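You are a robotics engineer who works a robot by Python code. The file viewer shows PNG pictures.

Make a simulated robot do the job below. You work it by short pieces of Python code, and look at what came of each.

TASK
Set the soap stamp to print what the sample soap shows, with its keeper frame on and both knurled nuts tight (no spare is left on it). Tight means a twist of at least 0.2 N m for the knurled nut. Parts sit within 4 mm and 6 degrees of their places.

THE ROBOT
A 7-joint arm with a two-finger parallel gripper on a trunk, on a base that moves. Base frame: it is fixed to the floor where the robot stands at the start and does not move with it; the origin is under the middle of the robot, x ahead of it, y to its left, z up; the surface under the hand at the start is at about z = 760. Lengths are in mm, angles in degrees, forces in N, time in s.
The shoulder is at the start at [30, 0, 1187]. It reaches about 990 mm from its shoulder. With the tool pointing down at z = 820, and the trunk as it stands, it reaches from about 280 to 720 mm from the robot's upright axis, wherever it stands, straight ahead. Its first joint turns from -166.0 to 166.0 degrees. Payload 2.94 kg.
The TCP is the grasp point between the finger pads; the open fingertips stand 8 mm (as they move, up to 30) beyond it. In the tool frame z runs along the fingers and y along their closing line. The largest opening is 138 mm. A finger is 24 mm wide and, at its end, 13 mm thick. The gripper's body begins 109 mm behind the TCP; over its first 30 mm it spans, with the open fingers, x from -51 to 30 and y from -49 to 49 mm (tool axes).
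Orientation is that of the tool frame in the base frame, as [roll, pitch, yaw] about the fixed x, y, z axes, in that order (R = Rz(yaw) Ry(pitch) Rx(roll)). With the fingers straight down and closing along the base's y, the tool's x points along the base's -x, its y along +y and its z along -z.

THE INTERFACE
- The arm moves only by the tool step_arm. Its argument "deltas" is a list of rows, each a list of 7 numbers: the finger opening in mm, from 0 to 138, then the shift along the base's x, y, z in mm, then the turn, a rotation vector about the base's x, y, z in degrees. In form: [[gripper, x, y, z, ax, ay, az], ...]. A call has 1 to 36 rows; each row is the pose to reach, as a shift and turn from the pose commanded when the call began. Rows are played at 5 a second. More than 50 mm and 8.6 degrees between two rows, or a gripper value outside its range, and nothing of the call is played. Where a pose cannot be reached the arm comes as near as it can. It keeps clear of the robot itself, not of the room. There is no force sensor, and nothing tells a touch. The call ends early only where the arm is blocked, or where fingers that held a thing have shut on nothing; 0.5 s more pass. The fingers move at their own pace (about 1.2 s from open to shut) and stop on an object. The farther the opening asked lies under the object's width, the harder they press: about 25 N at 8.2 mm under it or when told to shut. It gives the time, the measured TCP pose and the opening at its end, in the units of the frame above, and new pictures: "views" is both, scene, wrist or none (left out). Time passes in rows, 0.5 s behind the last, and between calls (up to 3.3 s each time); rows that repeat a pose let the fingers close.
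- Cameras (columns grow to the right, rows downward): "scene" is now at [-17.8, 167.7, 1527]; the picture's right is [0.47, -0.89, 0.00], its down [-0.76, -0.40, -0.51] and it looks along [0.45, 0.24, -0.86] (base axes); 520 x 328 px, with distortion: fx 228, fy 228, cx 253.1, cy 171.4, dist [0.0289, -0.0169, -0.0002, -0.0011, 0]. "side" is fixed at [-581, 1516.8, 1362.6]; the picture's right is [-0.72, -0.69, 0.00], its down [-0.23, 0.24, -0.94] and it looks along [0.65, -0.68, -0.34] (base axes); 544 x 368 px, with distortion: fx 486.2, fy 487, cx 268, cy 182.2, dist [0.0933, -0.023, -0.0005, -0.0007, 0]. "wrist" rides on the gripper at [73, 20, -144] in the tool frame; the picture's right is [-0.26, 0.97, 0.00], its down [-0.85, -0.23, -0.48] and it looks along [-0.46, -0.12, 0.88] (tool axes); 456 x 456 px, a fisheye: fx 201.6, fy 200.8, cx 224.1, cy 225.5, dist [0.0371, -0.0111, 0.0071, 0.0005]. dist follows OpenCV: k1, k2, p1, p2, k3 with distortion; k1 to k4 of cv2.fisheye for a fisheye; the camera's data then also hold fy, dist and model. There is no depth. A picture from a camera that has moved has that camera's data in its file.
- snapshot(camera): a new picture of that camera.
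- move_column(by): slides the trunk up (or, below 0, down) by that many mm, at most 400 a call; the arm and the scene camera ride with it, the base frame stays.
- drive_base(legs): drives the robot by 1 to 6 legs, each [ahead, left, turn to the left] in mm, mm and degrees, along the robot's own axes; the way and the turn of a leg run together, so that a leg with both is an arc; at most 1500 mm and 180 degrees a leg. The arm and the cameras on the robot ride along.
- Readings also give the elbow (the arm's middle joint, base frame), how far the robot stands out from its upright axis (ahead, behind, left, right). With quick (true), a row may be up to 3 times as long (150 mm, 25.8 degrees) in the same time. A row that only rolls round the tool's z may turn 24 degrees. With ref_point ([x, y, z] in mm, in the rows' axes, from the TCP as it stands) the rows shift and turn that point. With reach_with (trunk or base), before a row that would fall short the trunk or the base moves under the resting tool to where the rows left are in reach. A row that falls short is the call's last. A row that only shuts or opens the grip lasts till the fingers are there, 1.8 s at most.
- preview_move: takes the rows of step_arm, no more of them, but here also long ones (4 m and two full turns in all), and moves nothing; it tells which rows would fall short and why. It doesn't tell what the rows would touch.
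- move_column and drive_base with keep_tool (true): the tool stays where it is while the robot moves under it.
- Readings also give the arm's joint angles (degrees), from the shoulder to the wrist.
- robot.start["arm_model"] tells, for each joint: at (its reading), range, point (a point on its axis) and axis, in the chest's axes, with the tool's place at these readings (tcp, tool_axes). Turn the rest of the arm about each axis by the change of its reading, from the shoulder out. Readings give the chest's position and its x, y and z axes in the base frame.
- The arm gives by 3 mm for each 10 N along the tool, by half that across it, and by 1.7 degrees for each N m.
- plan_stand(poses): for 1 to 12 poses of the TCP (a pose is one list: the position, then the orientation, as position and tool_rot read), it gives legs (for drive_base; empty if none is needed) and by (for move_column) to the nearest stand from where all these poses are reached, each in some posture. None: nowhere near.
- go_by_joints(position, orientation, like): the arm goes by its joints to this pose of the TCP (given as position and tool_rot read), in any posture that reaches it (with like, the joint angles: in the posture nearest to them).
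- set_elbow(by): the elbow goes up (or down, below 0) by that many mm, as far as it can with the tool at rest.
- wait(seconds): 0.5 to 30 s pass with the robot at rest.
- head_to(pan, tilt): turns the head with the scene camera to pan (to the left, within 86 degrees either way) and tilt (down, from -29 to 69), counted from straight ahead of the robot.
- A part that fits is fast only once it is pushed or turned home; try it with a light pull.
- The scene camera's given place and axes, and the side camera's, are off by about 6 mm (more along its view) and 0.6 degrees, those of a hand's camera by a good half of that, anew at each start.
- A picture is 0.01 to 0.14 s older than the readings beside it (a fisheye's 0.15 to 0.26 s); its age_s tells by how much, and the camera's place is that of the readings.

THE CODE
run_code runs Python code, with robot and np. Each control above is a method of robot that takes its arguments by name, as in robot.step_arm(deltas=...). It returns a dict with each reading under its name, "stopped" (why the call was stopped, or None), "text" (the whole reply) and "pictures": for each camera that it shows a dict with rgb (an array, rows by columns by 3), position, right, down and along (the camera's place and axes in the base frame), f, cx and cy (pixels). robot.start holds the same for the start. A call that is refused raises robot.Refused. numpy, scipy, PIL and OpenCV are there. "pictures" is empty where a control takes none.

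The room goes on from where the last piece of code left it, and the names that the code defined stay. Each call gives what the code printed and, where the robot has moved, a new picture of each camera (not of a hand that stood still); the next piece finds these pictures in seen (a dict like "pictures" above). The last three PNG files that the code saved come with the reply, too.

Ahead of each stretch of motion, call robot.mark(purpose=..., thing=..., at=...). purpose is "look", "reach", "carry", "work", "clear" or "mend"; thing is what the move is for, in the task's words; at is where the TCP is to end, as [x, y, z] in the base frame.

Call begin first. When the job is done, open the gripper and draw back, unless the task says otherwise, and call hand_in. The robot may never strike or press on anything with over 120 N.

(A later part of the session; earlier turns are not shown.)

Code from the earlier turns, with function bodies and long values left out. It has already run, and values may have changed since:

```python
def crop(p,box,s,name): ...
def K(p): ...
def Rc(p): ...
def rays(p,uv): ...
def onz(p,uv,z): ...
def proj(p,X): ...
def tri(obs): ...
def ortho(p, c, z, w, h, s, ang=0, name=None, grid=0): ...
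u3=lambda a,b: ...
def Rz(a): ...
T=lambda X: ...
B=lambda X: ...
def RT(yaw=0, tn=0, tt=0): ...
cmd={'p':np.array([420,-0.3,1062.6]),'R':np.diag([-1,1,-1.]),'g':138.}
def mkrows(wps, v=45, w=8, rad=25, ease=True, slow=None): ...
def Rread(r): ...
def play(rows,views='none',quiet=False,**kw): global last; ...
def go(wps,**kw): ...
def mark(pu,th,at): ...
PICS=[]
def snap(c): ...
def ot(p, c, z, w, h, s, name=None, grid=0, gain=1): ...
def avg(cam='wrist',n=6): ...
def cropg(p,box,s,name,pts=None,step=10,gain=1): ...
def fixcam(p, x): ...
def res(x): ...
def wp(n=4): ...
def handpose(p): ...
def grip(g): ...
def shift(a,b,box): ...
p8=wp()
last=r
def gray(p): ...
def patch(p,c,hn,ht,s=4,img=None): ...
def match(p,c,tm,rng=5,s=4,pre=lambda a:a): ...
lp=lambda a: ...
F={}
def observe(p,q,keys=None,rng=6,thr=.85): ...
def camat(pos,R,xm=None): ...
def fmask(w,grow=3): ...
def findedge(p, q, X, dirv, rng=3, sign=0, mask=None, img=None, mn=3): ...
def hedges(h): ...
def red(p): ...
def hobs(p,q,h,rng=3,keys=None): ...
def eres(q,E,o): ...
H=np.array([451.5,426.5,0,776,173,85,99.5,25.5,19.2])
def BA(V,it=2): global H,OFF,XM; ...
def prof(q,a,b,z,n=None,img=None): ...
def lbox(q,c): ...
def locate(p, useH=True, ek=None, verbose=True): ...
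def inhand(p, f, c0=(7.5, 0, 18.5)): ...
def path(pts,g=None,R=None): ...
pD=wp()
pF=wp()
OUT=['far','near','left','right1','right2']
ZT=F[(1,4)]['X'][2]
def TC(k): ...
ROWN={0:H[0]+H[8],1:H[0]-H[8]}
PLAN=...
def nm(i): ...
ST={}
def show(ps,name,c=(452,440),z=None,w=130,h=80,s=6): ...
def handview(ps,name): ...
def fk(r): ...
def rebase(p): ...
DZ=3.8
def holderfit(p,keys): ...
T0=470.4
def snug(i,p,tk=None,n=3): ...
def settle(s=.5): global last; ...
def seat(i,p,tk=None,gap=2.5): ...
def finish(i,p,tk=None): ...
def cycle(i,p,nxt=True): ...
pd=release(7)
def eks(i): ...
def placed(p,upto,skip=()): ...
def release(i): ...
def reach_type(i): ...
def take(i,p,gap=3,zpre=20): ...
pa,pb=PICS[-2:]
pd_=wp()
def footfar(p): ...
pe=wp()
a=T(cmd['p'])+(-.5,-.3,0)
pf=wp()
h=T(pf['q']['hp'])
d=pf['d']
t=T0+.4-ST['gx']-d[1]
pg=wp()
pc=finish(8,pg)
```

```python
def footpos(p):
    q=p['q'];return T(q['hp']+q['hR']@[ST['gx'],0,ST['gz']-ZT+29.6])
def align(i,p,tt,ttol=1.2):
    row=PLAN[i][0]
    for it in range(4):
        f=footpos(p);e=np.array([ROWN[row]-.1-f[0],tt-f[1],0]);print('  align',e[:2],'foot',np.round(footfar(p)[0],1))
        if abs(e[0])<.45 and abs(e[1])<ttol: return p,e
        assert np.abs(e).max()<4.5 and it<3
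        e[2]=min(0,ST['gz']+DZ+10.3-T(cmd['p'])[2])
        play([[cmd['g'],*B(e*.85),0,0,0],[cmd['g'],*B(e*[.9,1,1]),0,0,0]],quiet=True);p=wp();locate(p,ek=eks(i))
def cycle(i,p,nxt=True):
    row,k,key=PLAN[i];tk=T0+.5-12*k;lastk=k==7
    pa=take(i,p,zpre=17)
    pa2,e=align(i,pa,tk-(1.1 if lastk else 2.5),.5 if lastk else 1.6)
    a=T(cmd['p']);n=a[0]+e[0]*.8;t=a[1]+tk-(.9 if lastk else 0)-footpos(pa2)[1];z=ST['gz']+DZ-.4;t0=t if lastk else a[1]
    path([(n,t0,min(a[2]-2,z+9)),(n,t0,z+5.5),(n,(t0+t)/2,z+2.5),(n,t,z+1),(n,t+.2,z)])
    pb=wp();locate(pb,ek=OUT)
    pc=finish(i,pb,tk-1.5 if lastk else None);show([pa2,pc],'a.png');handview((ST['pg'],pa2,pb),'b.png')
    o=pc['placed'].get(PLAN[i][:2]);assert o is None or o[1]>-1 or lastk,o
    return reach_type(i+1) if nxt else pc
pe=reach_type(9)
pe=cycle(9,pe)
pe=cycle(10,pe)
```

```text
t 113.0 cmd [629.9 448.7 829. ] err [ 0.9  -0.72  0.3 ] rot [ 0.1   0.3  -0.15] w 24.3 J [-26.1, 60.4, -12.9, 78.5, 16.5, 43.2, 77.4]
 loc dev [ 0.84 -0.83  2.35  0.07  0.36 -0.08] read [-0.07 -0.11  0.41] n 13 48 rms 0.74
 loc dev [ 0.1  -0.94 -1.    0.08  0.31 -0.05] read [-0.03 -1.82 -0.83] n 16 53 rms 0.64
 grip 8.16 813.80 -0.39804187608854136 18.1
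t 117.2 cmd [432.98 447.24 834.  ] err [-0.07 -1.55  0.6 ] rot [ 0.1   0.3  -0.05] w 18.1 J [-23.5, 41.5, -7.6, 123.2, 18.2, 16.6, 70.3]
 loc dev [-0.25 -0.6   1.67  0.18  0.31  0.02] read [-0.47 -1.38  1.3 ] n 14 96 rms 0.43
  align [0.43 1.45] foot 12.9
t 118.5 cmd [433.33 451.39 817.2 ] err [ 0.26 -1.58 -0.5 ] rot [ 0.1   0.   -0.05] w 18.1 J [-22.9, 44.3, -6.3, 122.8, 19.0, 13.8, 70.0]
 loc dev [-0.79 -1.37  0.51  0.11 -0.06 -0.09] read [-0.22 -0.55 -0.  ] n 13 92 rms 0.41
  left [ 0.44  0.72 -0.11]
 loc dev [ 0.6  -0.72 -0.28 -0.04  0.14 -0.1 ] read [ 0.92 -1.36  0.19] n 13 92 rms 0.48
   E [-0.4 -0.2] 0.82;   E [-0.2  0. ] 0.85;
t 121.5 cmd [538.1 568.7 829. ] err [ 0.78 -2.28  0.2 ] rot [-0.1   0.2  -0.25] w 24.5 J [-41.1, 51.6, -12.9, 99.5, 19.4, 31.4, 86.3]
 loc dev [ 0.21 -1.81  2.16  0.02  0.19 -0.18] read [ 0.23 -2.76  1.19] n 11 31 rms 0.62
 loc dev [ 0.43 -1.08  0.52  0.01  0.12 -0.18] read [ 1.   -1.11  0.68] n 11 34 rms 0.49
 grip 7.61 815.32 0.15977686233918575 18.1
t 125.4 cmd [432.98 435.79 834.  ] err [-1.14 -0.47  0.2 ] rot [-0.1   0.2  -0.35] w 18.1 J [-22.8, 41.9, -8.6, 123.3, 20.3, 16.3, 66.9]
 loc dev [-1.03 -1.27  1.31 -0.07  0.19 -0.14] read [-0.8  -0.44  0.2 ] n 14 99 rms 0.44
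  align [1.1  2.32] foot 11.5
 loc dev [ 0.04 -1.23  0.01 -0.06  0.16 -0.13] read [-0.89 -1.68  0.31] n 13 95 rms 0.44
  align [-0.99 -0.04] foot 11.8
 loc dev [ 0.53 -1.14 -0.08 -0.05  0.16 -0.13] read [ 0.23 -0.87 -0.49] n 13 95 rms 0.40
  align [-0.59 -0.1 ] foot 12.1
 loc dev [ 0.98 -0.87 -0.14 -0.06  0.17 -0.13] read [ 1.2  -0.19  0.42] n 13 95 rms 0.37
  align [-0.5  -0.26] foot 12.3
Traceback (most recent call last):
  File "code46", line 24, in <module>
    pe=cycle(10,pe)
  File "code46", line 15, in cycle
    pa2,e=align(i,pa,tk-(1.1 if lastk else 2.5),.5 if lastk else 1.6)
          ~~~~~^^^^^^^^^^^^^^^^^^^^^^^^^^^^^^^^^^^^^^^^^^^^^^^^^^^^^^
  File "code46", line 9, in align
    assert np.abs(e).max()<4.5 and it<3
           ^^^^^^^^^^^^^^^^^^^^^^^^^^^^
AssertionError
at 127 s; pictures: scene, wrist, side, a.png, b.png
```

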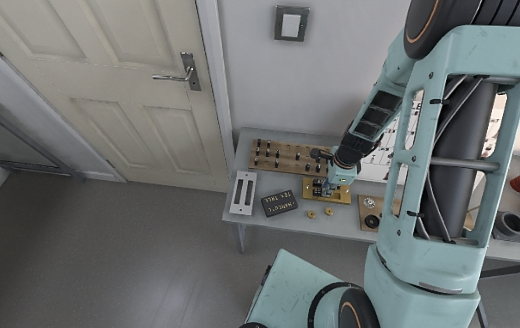

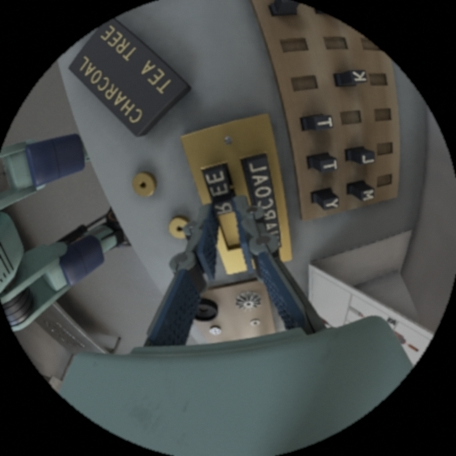

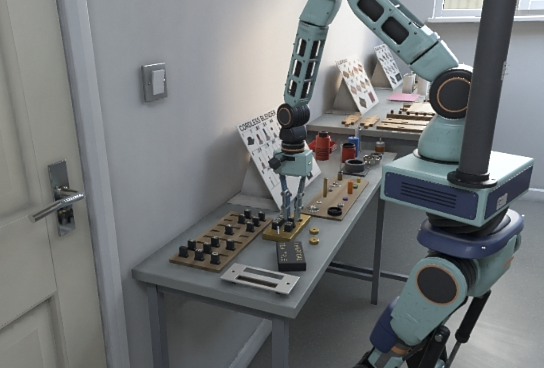

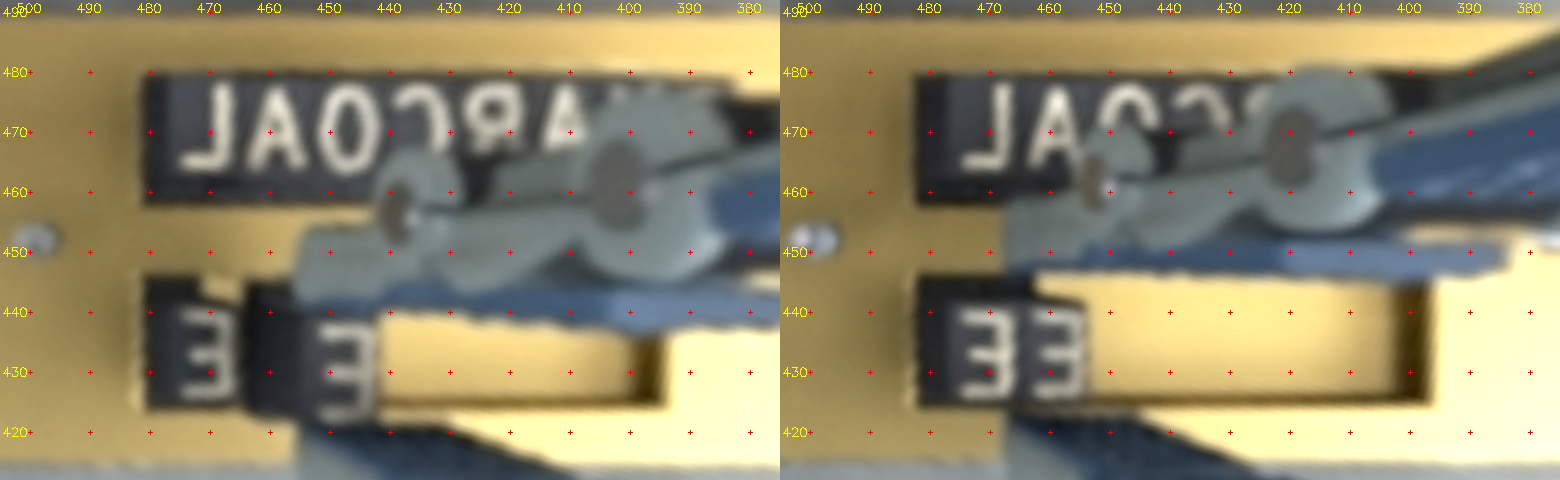

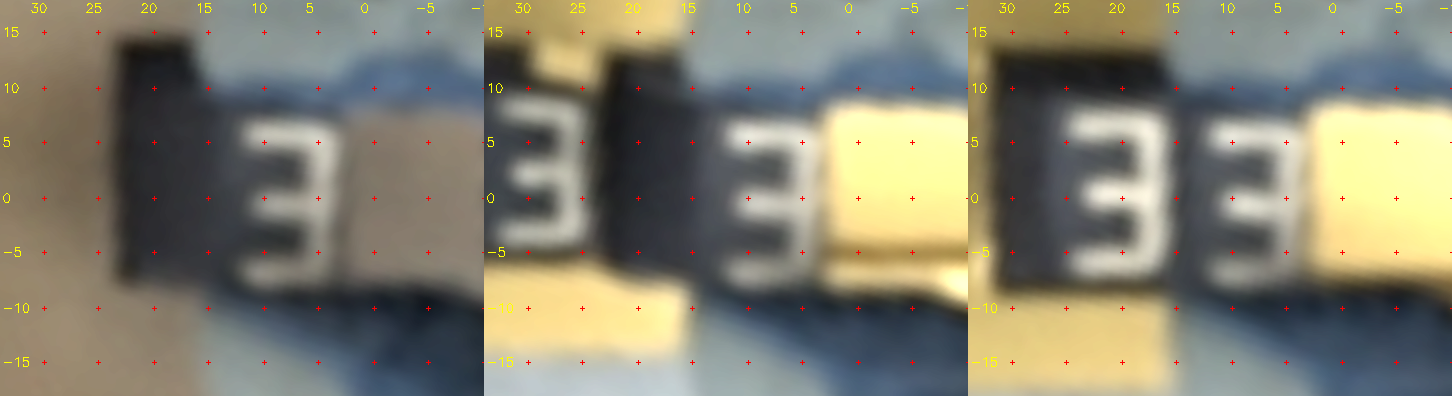

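```python
def align(i,p,tt,ttol=1.2):
    row=PLAN[i][0]
    for it in range(4):
        f=footpos(p);e=np.array([ROWN[row]-.15-f[0],tt-f[1],0]);print('  align',e[:2],'foot',np.round(footfar(p)[0],1))
        if abs(e[0])<.62 and abs(e[1])<ttol: return p,e
        assert np.abs(e).max()<4.5 and it<3
        e[2]=min(0,ST['gz']+DZ+10.3-T(cmd['p'])[2]);e[0]*=(.5 if e[0]>0 else .75) if it==0 else 1.25
        play([[cmd['g'],*B(e*.85),0,0,0],[cmd['g'],*B(e),0,0,0]],quiet=True);p=wp();locate(p,ek=eks(i))
def lower(i,pa2,e,nxt=True):
    row,k,key=PLAN[i];tk=T0+.5-12*k;lastk=k==7
    a=T(cmd['p']);n=a[0]+e[0]*.8;t=a[1]+tk-(.9 if lastk else -.4)-footpos(pa2)[1];z=ST['gz']+DZ-.4;t0=t if lastk else a[1]
    path([(n,t0,min(a[2]-1.5,z+9)),(n,t0,z+5.5),(n,(t0+t)/2,z+2.5),(n,t,z+1),(n,t+.2,z)])
    pb=wp();locate(pb,ek=OUT)
    pc=finish(i,pb,tk-1.5 if lastk else None);show([pa2,pc],'a.png');handview((ST['pg'],pa2,pb),'b.png')
    o=pc['placed'].get(PLAN[i][:2]);assert o is None or o[1]>-1 or lastk,o
    return reach_type(i+1) if nxt else pc
def cycle(i,p,nxt=True):
    row,k,key=PLAN[i];tk=T0+.5-12*k;lastk=k==7
    pa=take(i,p,zpre=17)
    pa2,e=align(i,pa,tk-(1.1 if lastk else 3),.55 if lastk else 2.2)
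    return lower(i,pa2,e,nxt)
pe=lower(10,PICS[-1],np.array([-.75,0,0]))
pe=cycle(11,pe)
ot(pe['q'],(610,680),ZT-1,120,90,7,'c.png',10,1.6)
```

```text
t 128.4 cmd [431.95 440.81 818.72] err [ 2.19 -1.01  0.48] rot [-0.2   0.1  -0.25] w 18.1 J [-23.1, 44.1, -7.9, 122.6, 21.0, 14.6, 67.2]
 loc dev [ 0.88 -1.36  1.2  -0.21  0.02 -0.19] read [ 0.95 -1.29  0.42] n 13 95 rms 0.51
  left [ 0.16 -0.17 -0.8 ]
 loc dev [ 0.65 -0.03  0.26 -0.22  0.07 -0.12] read [ 0.88  0.7  -0.59] n 13 93 rms 0.60
   E [-0.5 -0.3] 0.74;   E [-0.2 -0.3] 0.92;   R [0.1 0.6] 0.78;
t 131.0 cmd [538.1 488.7 829. ] err [ 1.19  0.7  -1.8 ] rot [-0.2   0.2  -0.25] w 24.4 J [-31.3, 50.8, -11.2, 101.4, 17.1, 29.6, 79.4]
 loc dev [ 0.9   0.54 -0.88 -0.19  0.2  -0.18] read [ 1.11  0.43 -1.87] n 11 48 rms 0.47
 loc dev [ 0.56 -0.92 -0.5  -0.19  0.09 -0.19] read [ 0.25 -1.38 -0.45] n 9 44 rms 0.38
 grip 9.10 814.30 0.04339071174877063 18.0
t 134.8 cmd [432.98 422.3  834.  ] err [ 1.53 -1.4  -1.1 ] rot [-0.2   0.1  -0.25] w 18.0 J [-20.5, 42.1, -8.0, 122.5, 18.0, 16.5, 67.3]
 loc dev [ 1.88 -0.94 -0.02 -0.17  0.12 -0.12] read [ 1.48 -0.78 -0.54] n 14 97 rms 0.43
  align [-1.92  1.58] foot 11.9
 loc dev [ 0.61 -0.9  -0.06 -0.18  0.13 -0.15] read [1.46 0.2  0.04] n 13 98 rms 0.37
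  align [ 0.79 -0.03] foot 11.5
 loc dev [ 0.88 -0.03 -0.12 -0.19  0.15 -0.15] read [ 0.56 -1.92 -0.14] n 13 96 rms 0.44
  align [-0.44 -0.86] foot 11.8
t 137.5 cmd [432.17 426.6  817.7 ] err [ 1.01 -0.94  0.6 ] rot [-0.2   0.1  -0.25] w 18.0 J [-20.3, 44.2, -7.1, 122.4, 18.7, 14.4, 67.2]
 loc dev [ 0.69 -1.27  1.29 -0.25  0.07 -0.16] read [ 0.76 -0.4   0.34] n 13 97 rms 0.40
  left [ 0.13  0.48 -0.89]
 loc dev [ 0.3  -0.1   0.69  0.08  0.23 -0.19] read [0.15 0.09 0.53] n 12 94 rms 0.41
   E [-0.5 -0.3] 0.80;   E [-0.2 -0.3] 0.91;   R [0.1 0.5] 0.93;   T [-0.6  0.6] 0.90;
t 141.3 cmd [629.9 688.7 829. ] err [ 0.17  0.3  -0.1 ] rot [-0.    0.3  -0.25] w 24.4 J [-49.1, 66.0, -15.7, 66.8, 18.9, 49.8, 100.2]
 loc dev [-0.62 -0.17 -0.43  0.09  0.23 -0.23] read [-0.89 -0.23  0.26] n 4 14 rms 0.56
at 141 s; pictures: scene, wrist, side, a.png, b.png, c.png
```

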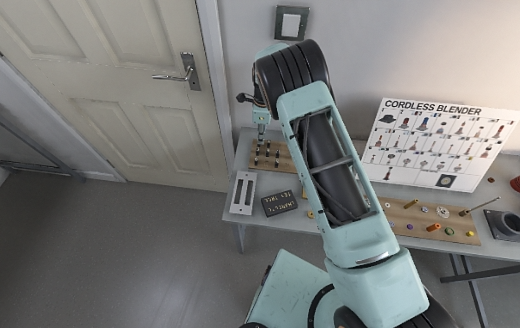

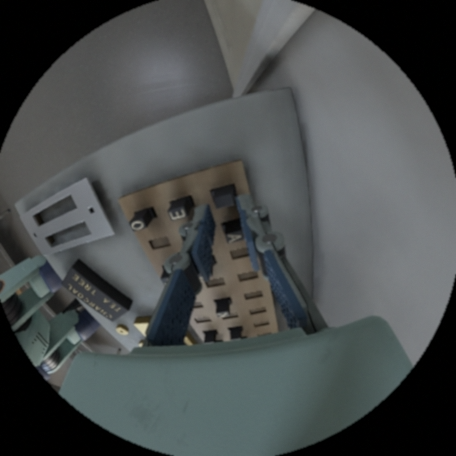

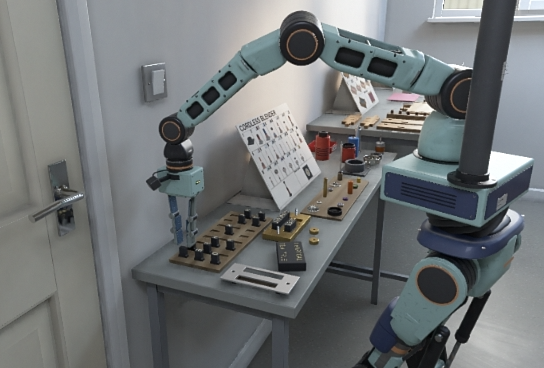

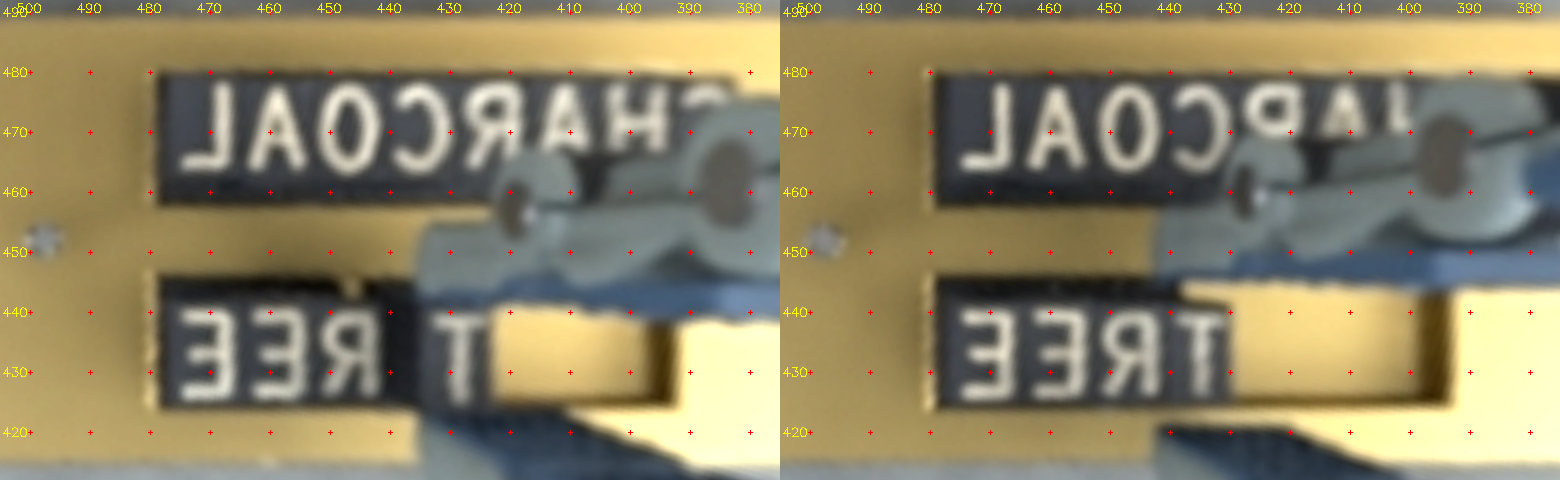

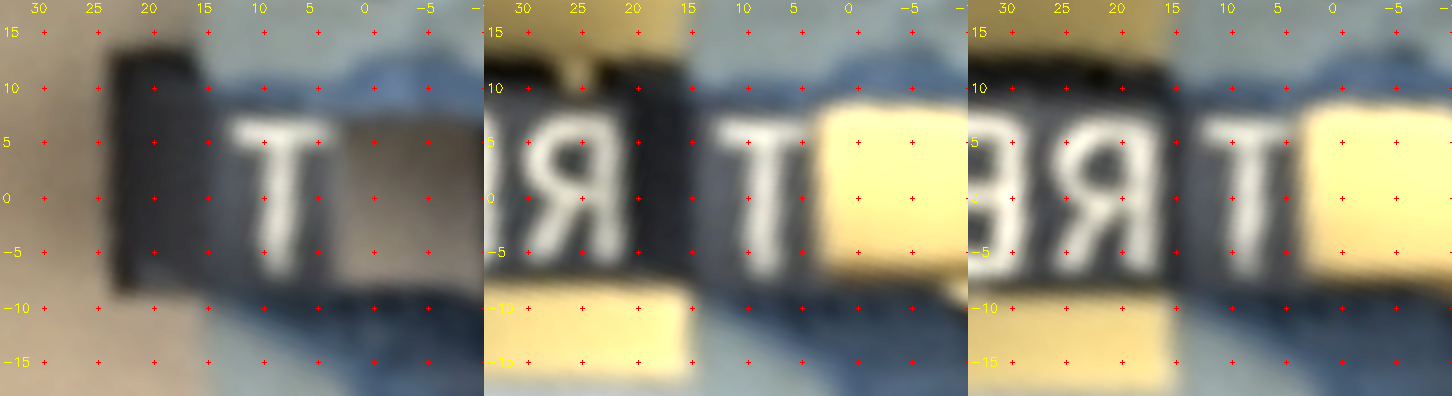

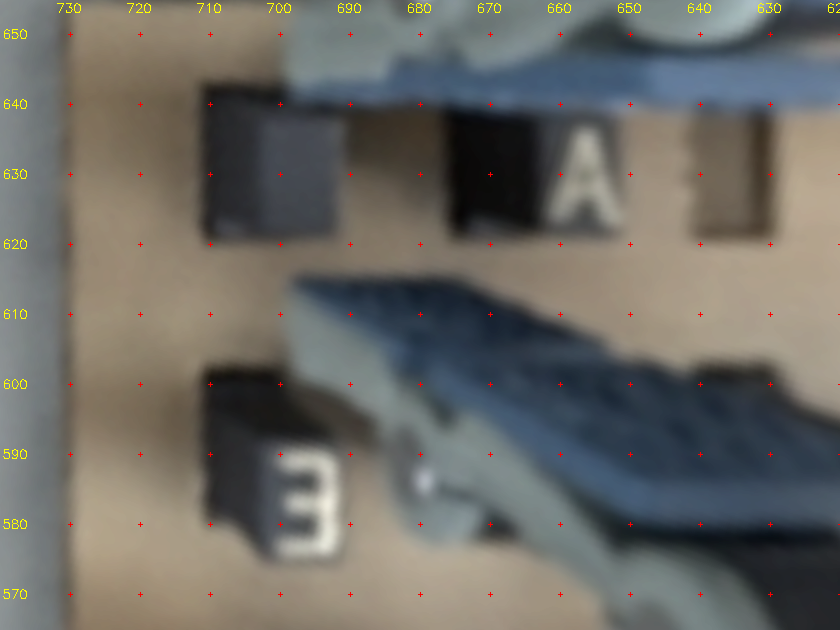

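```python
for k,c in {'rc1':(655.5,724,770),'rc2':(512.5,723.6,770)}.items():
    c=np.array(c,float);F[k]=dict(X=c,tm=patch(pF['q'],c,8,8),pre=lambda a:a)
    print(k,match(pe['q'],c,F[k]['tm'],3))
locate(pe,ek=['left'])
c=np.array([538.1,656.5,770]);F['pk']=dict(X=c,tm=patch(pe['q'],c,16,10),pre=lambda a:a)
def faredge(p):
    q=dict(rgb=p['rgb'],**camat(np.zeros(3),RT(90)));z=-(ST['gz']-ZT)-1
    uv,nr,ok=findedge(p,q,[(y,ST['gx']-6,z) for y in np.linspace(-3,6,6)],np.array([0,-1,0.]),3,1,None,red(p))
    return np.median(T(onz(q,uv,z))[:,1])+5.75
pe=cycle(12,pe);print('gx',ST['gx'],faredge(PICS[-4]))
pe=cycle(13,pe);print('gx',ST['gx'],faredge(PICS[-4]))
```

```text
rc1 (array([656.3 , 724.54, 770.  ]), np.float32(0.8438043))
rc2 (array([510.89, 724.05, 770.  ]), np.float32(0.91319984))
 loc dev [-0.41 -0.26 -0.45  0.06  0.23 -0.27] read [-0.89 -0.23  0.26] n 5 16 rms 1.45
 loc dev [-1.16 -1.24 -1.37  0.04  0.19 -0.43] read [-1.25 -1.15 -0.31] n 5 16 rms 1.68
 grip 8.86 813.43 -1.221500140474859 18.0
t 146.2 cmd [432.98 410.54 834.  ] err [0.27 1.76 1.5 ] rot [ 0.    0.2  -0.35] w 18.0 J [-19.6, 41.8, -8.9, 122.7, 20.6, 17.1, 63.4]
 loc dev [-0.27  1.35  2.    0.11  0.25 -0.21] read [-0.35  1.84  1.45] n 15 106 rms 0.43
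  align [ 0.33 -0.94] foot 11.7
t 147.4 cmd [433.24 413.21 816.83] err [ 1.   -0.53  1.37] rot [-0.    0.2  -0.25] w 18.0 J [-18.7, 44.5, -7.7, 121.9, 21.2, 15.0, 62.9]
 loc dev [ 0.17 -0.71  1.12  0.09  0.28 -0.15] read [ 0.07 -0.1   1.16] n 12 97 rms 0.35
  left [-0.43  1.55 -0.72]
 loc dev [ 0.12  0.6  -0.61 -0.15  0.32  0.25] read [-0.14  0.58 -0.87] n 12 93 rms 0.44
   E [-0.5 -0.3] 0.82;   E [-0.2 -0.2] 0.91;   R [0.1 0.5] 0.93;   T [-0.5  0.5] 0.95;
t 151.1 cmd [629.9 648.7 829. ] err [-0.61  1.57 -0.2 ] rot [-0.2   0.2   0.15] w 24.3 J [-46.9, 64.6, -16.8, 70.1, 20.3, 48.5, 95.3]
 loc dev [ 0.    1.96  1.22 -0.24  0.39  0.1 ] read [-0.28  2.23  0.67] n 9 32 rms 1.33
gx 8.85693822302062 9.374439636117
 loc dev [ 0.13  0.66  0.21 -0.05  0.04  0.08] read [-0.61 -0.15  2.53] n 10 26 rms 1.50
 grip 8.51 815.01 -0.06863085372015121 17.9
t 156.1 cmd [432.98 398.89 834.  ] err [0.72 1.09 0.  ] rot [-0.2   0.1   0.15] w 17.9 J [-18.8, 42.2, -9.9, 122.2, 22.0, 17.4, 60.1]
 loc dev [ 0.16  0.16 -0.05 -0.13  0.27  0.26] read [-0.02  1.03 -0.57] n 14 105 rms 0.41
  align [-0.02  0.46] foot 11.5
t 157.4 cmd [432.97 402.94 818.41] err [ 1.44 -0.78  1.49] rot [-0.2   0.2   0.15] w 17.9 J [-18.4, 44.5, -8.9, 121.5, 22.6, 15.8, 59.9]
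 loc dev [ 0.67 -0.73  1.17 -0.14  0.3   0.23] read [ 0.54 -0.56  1.17] n 13 101 rms 0.44
  left [-0.65  0.18 -0.77]
 loc dev [ 0.46 -0.83  0.04 -0.06  0.25  0.24] read [-0.57 -0.35  0.27] n 13 99 rms 0.52
   E [-0.5 -0.4] 0.81;   E [-0.3 -0.3] 0.91;   R [0.1 0.4] 0.92;   T [-0.5  0.5] 0.94;   A [0.6 0.2] 0.87;
t 160.9 cmd [584.  688.7 829. ] err [ 0.62  0.8  -1.5 ] rot [-0.2   0.1   0.15] w 24.5 J [-52.8, 60.8, -16.6, 79.1, 21.2, 43.3, 98.4]
 loc dev [ 0.37  1.56 -0.17 -0.12  0.19  0.22] read [ 0.85  1.15 -0.48] n 2 10 rms 0.40
gx 8.513717881529601 5.387146868669197
at 161 s; pictures: scene, wrist, side, a.png, b.png
```

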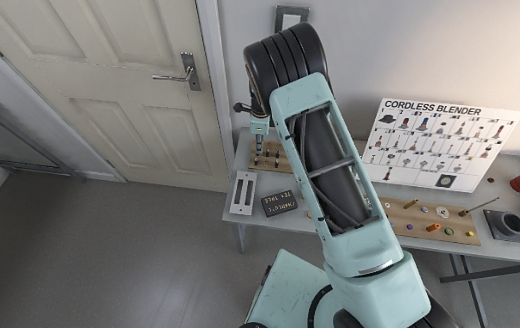

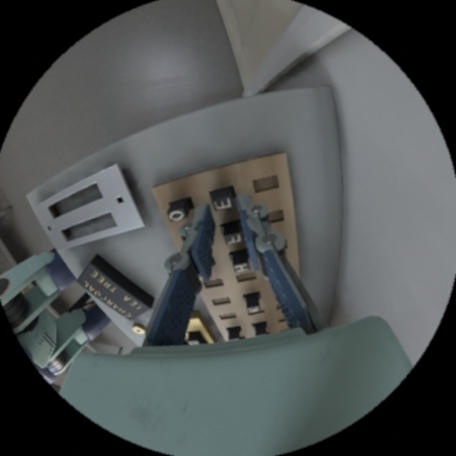

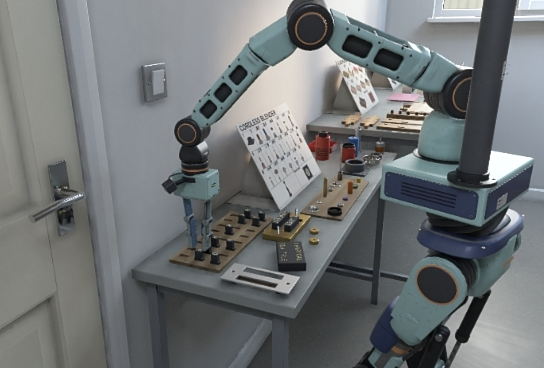

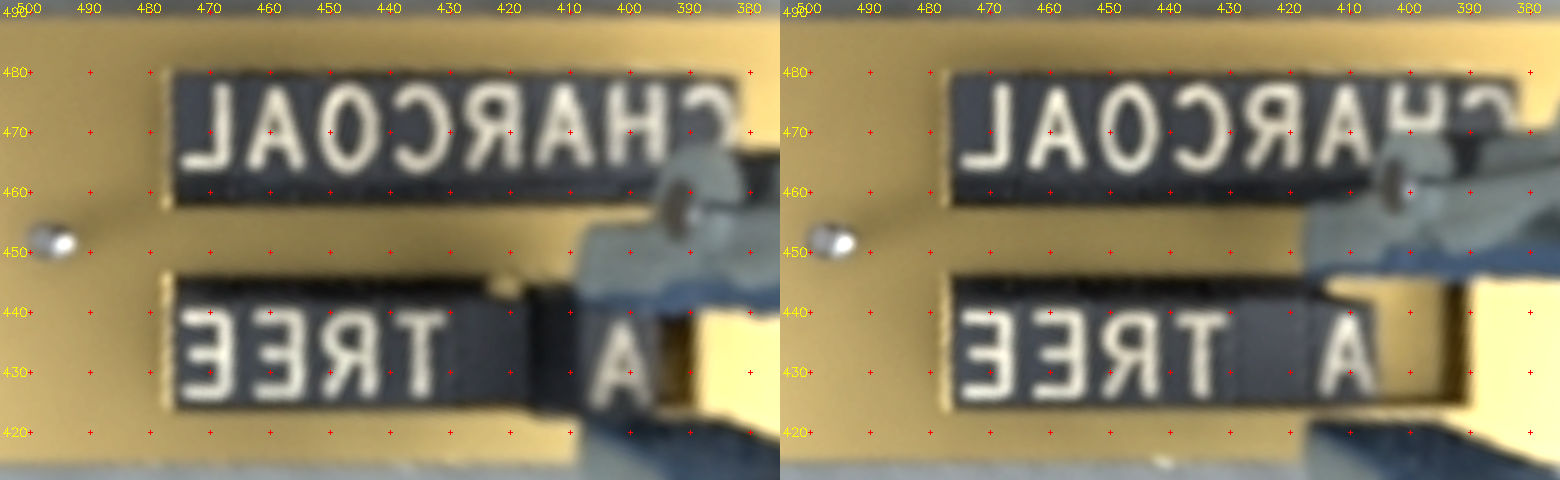

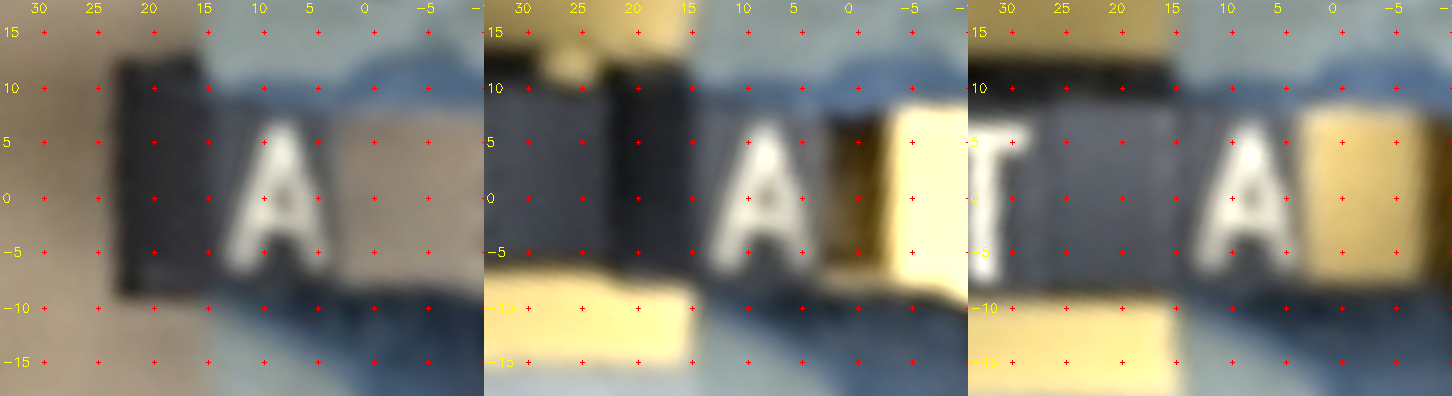

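```python
for k,c in {'rc1':(655.5,724,770),'rc2':(512.5,723.6,770),'pk':(629.9,696.5,770)}.items():
    c=np.array(c,float);F[k]=dict(X=c,tm=patch(pe['q'],c,16 if k=='pk' else 8,10 if k=='pk' else 8),pre=lambda a:a)
print(list(pe['obs']))
PK=pe
pe=cycle(14,pe)
```

```text
['s2', 's4']
 loc dev [-1.49  0.06 -0.17 -0.04  0.18  0.13] read [-0.59  0.14  0.43] n 5 16 rms 0.76
 grip 8.84 814.63 -1.82081334058239 18.2
t 165.6 cmd [432.98 386.56 834.  ] err [-0.49  0.64 -0.8 ] rot [-0.2   0.1   0.15] w 18.2 J [-17.0, 42.3, -9.9, 122.0, 21.8, 17.5, 58.4]
 loc dev [-1.31 -0.38  1.61 -0.16  0.29  0.27] read [-0.72  0.63 -0.25] n 15 111 rms 0.52
  align [1.47 1.02] foot 11.9
 loc dev [-1.09  0.2   1.94 -0.05  0.39  0.25] read [-0.2  -0.42 -0.27] n 15 109 rms 0.51
  align [ 0.6  -0.68] foot 11.8
t 167.3 cmd [434.2  390.51 818.03] err [-2.42 -2.08  7.67] rot [-0.2   0.1   0.05] w 18.2 J [-16.8, 44.0, -9.3, 121.2, 22.3, 16.7, 58.4]
 loc dev [-0.52 -2.56  7.97 -0.15  0.25  0.14] read [-2.16 -2.6   7.14] n 14 107 rms 0.45
  left [-0.69  2.12 -7.57]
Traceback (most recent call last):
  File "code49", line 6, in <module>
    pe=cycle(14,pe)
  File "code47", line 22, in cycle
    return lower(i,pa2,e,nxt)
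  File "code47", line 15, in lower
    pc=finish(i,pb,tk-1.5 if lastk else None);show([pa2,pc],'a.png');handview((ST['pg'],pa2,pb),'b.png')
  File "code38", line 4, in finish
    e=np.array([ROWN[row],tk-ST['gx'],ST['gz']+DZ])-T(p['q']['hp']);print('  left',e);assert np.abs(e).max()<3.2
                                                                                             ^^^^^^^^^^^^^^^^^^^
AssertionError
at 167 s; pictures: scene, wrist, side
```

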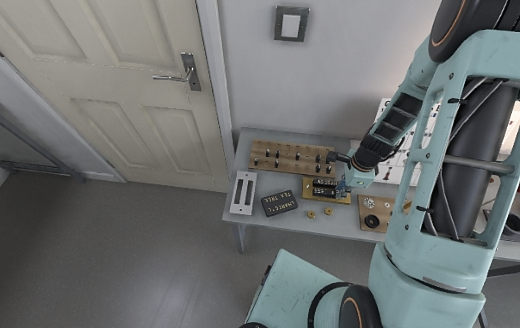

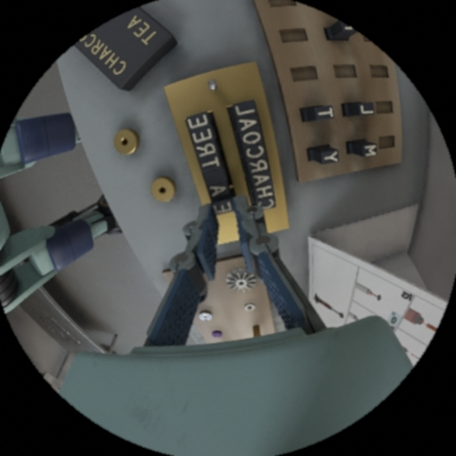

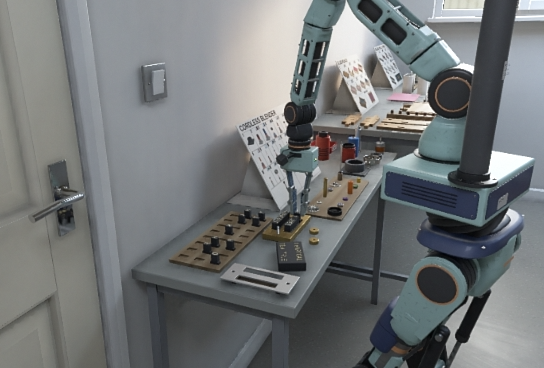

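```python
pa,pb=PICS[-2:];print(footfar(pa),footfar(pb))
mark('mend','type E',(432.8,390,818.4))
path([(433.5,389,823),(431.9,388.2,827.6),(431.8,388.2,827.8)])
pc=wp();locate(pc,ek=OUT);print(T(pc['q']['hp']),footpos(pc),footfar(pc),faredge(pc));placed(pc,13)
show([pb,pc],'a.png',c=(440,400),z=H[3],w=80,h=60,s=10);handview((pa,pb,pc),'b.png')
```

```text
(np.float64(11.772035355546794), np.float64(443.9647522486044)) (np.float64(12.523475265714048), np.float64(445.9155447445508))
t 168.2 cmd [431.8 388.2 827.8] err [ 0.15 -2.18  0.2 ] rot [-0.1   0.1   0.15] w 18.2 J [-16.5, 43.2, -9.3, 121.8, 22.2, 16.7, 58.1]
 loc dev [-0.32 -0.15  0.4  -0.08  0.27  0.25] read [-0.57 -1.49  0.87] n 15 108 rms 0.48
[431.48 388.05 828.2 ] [431.2  396.82 779.46] (np.float64(12.770530024279449), np.float64(443.9240098070528)) 8.421551386601326
   E [-0.5 -0.3] 0.79;   E [-0.3 -0.3] 0.92;   R [0.2 0.4] 0.94;   T [-0.5  0.4] 0.94;   A [0.4 0.4] 0.92;
at 168 s; pictures: scene, wrist, side, a.png, b.png
```

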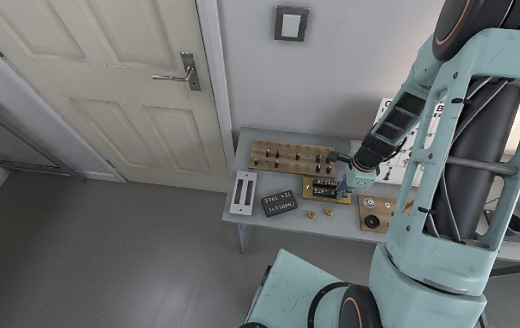

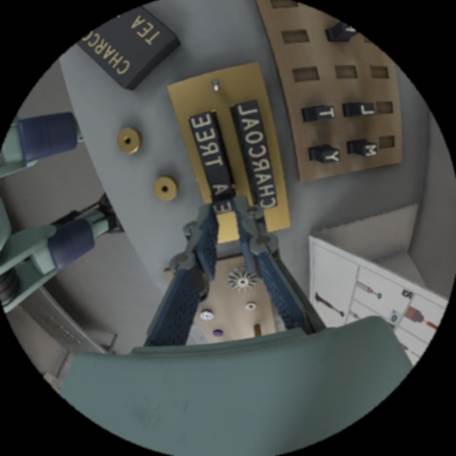

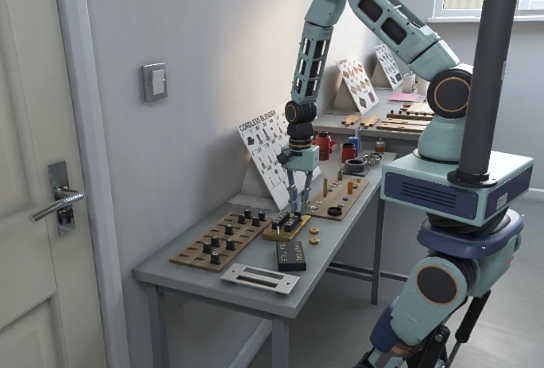

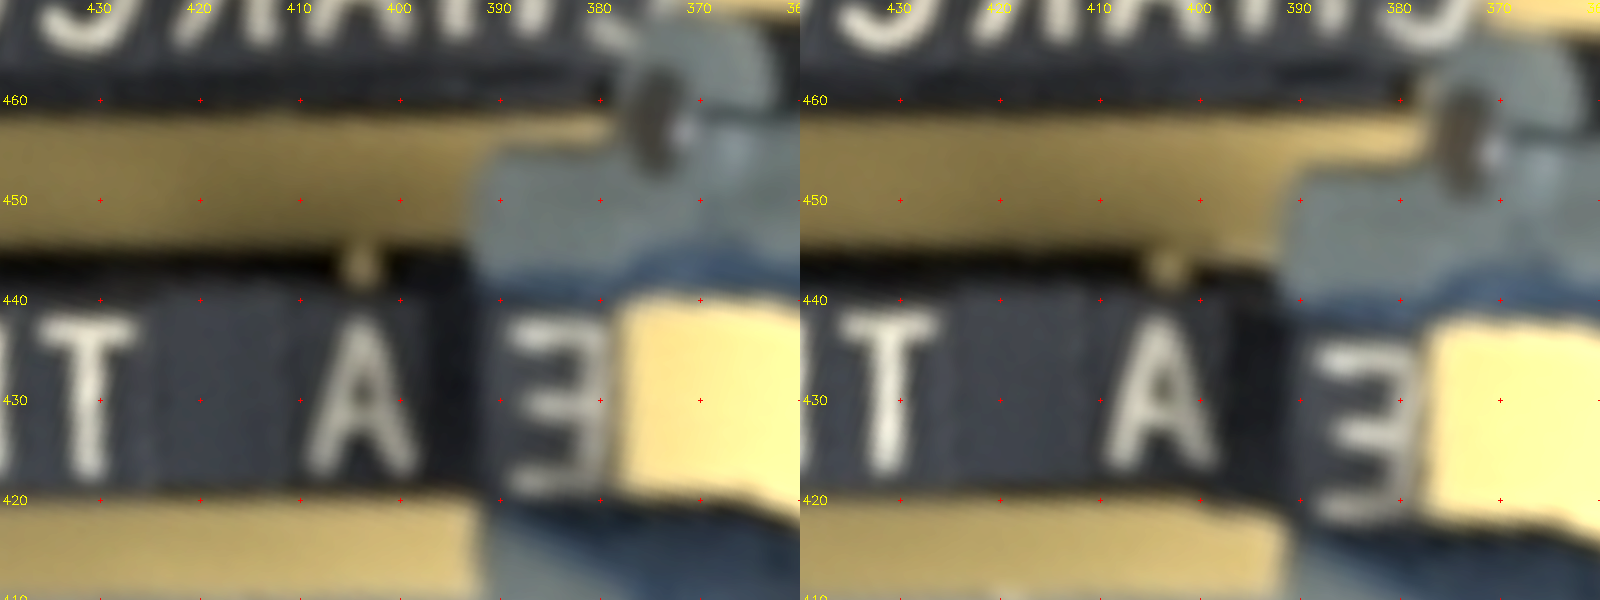

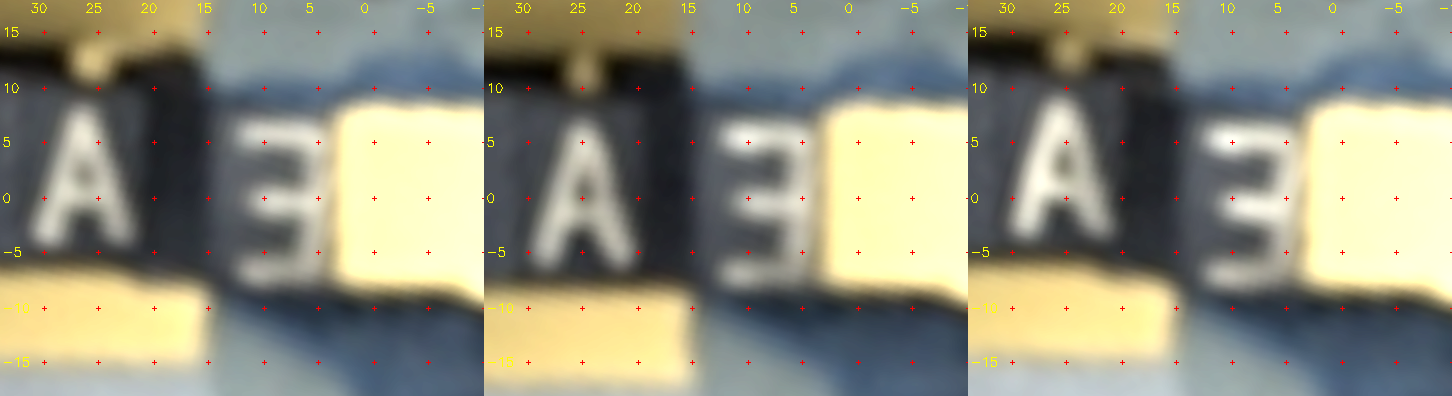

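```python
ST['gx']=8.5
a=T(cmd['p'])+(.65,0,0)
path([a-(0,0,z) for z in(.5,2.3,4.8)])
pf=wp();locate(pf,ek=OUT);h=T(pf['q']['hp']);print(h,T(fk(last)),footfar(pf))
assert T(fk(last))[2]<824.2 and h[2]<825
d=pf['d'];t=T0+.7-72-ST['gx']-d[1]
path([(a[0]+.1,t,820.2),(a[0]+.1,t+.3,818.2)])
pg=wp();locate(pg,ek=OUT)
pc=finish(14,pg)
show([pf,pc],'a.png');handview((pf,pg,pc),'b.png')
```

```text
t 169.0 cmd [432.45 388.2  823.  ] err [ 0.06 -0.68  1.6 ] rot [-0.1   0.2   0.15] w 18.2 J [-16.4, 44.1, -9.1, 121.4, 22.3, 16.3, 58.0]
 loc dev [-0.15 -0.88  1.56 -0.12  0.33  0.23] read [-0.43 -0.84  1.22] n 15 110 rms 0.41
[432.3  387.32 824.56] [433.23 387.49 823.7 ] (np.float64(13.641876602854909), np.float64(445.5627695149095))
t 169.7 cmd [432.55 391.78 818.2 ] err [ 1.1  -1.17  0.1 ] rot [-0.3   0.2   0.15] w 18.2 J [-17.0, 44.7, -9.1, 121.3, 22.6, 15.8, 58.5]
 loc dev [-0.2  -1.16  2.26 -0.26  0.37  0.25] read [-0.59 -1.23  0.24] n 14 108 rms 0.52
  left [ 0.63 -0.22 -2.04]
 loc dev [-0.19  0.13  0.38 -0.23  0.06  0.29] read [-0.45 -0.13  0.22] n 14 103 rms 0.41
   E [-0.6 -0.4] 0.80;   E [-0.3 -0.3] 0.91;   R [0.  0.4] 0.94;   T [-0.6  0.5] 0.95;   A [0.3 0.1] 0.95;   E [0.9 0.6] 0.92;
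at 171 s; pictures: scene, wrist, side, a.png, b.png
```

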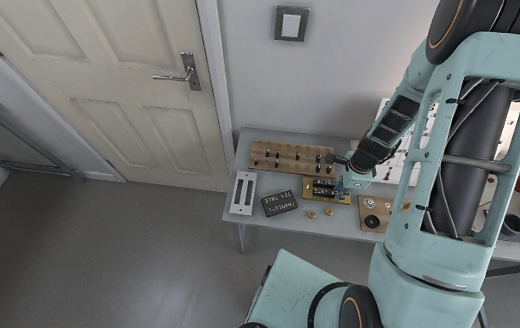

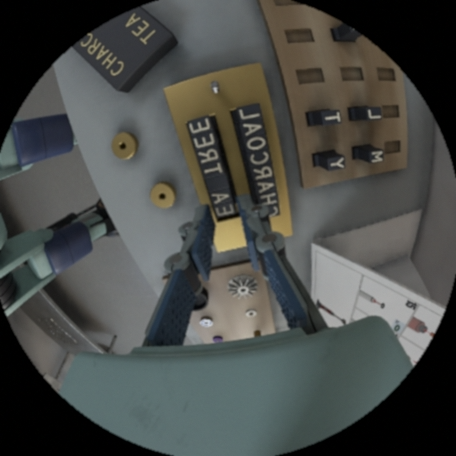

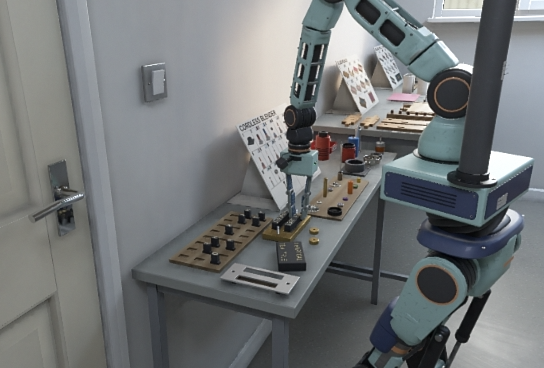

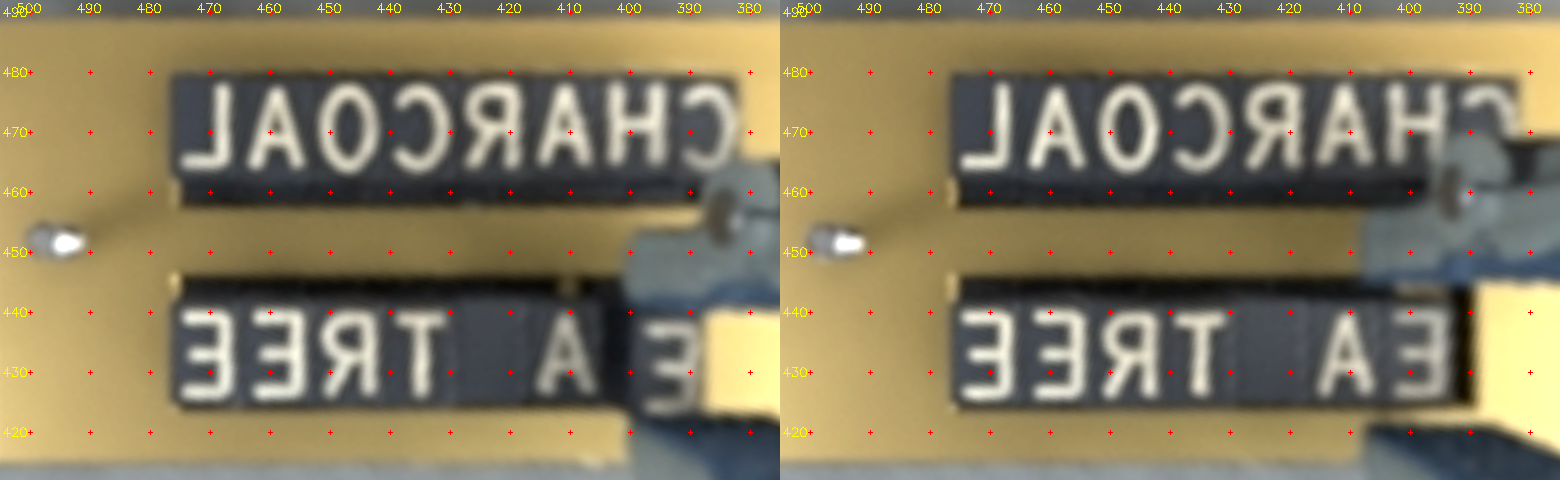

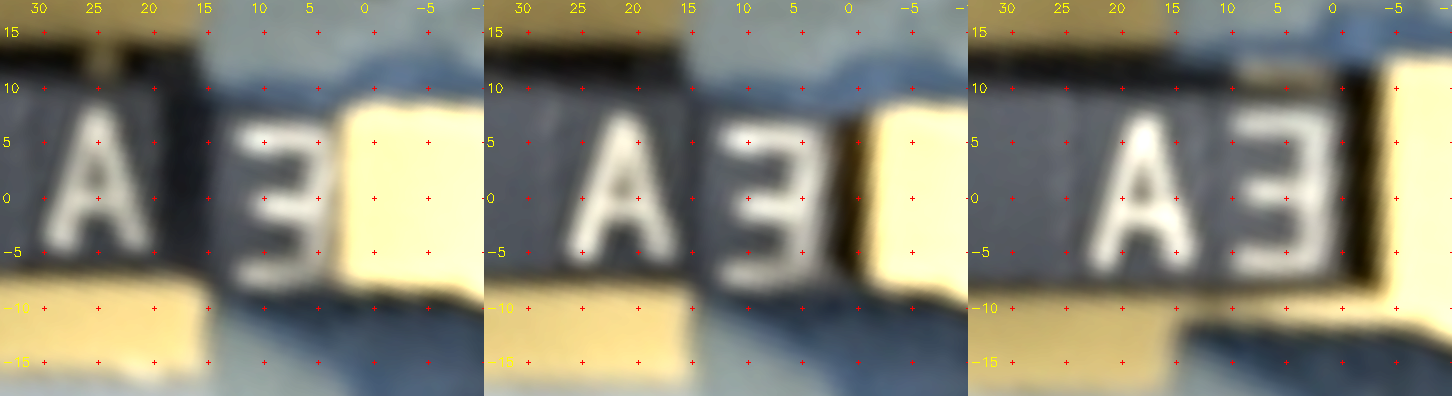

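```python
for k in('rc1','rc2','pk'):F.pop(k)
pe=reach_type(15);pa=take(15,pe,zpre=18)
f=footpos(pa);e=np.array([ROWN[1]-.2-f[0],385.9-f[1],0]);print(e)
e[0]*=.4 if e[0]>0 else .65;e[1]*=.9;e[2]=ST['gz']+DZ+10.3-T(cmd['p'])[2]
play([[cmd['g'],*B(e*.85),0,0,0],[cmd['g'],*B(e),0,0,0]])
pb=wp();locate(pb,ek=OUT);print(footpos(pb),footfar(pb),faredge(pb))
show([pa,pb],'a.png',c=(440,390),z=H[3],w=80,h=60,s=10);handview((ST['pg'],pa,pb),'b.png')
```

```text
t 172.8 cmd [538.1 448.7 829. ] err [ 1.5  -0.25  0.  ] rot [-0.1  -0.    0.25] w 24.7 J [-28.8, 51.1, -14.2, 101.7, 22.1, 29.9, 70.1]
 loc dev [ 0.79 -0.87 -0.33 -0.13 -0.09  0.18] read [ 1.46 -0.43 -0.2 ] n 14 53 rms 0.63
 loc dev [-0.07 -0.47 -0.08 -0.13 -0.17  0.2 ] read [-0.22 -0.01 -0.26] n 10 46 rms 0.59
 grip 7.66 814.72 -0.5510951553724226 17.9
t 176.8 cmd [432.98 375.74 834.  ] err [-0.23 -1.11 -0.7 ] rot [-0.3   0.2  -0.25] w 17.9 J [-15.9, 42.7, -10.6, 121.3, 23.0, 18.0, 56.1]
 loc dev [ 0.06 -0.84 -0.11 -0.23  0.31 -0.11] read [-0.83 -0.34 -0.57] n 14 110 rms 0.43
[0.01 3.53 0.  ]
t 177.5 cmd [432.99 378.92 828.82] err [0.19 0.03 0.08] rot [-0.3   0.2  -0.25] w 17.9 J [-16.1, 43.4, -10.2, 121.2, 23.4, 17.3, 56.3]
 loc dev [ 0.84 -0.84  0.52 -0.22  0.29 -0.07] read [-0.74  0.3   0.42] n 14 109 rms 0.49
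[433.57 385.55 780.48] (np.float64(11.994480143468532), np.float64(445.5586114778184)) 7.930787588546799
at 178 s; pictures: scene, wrist, side, a.png, b.png
```

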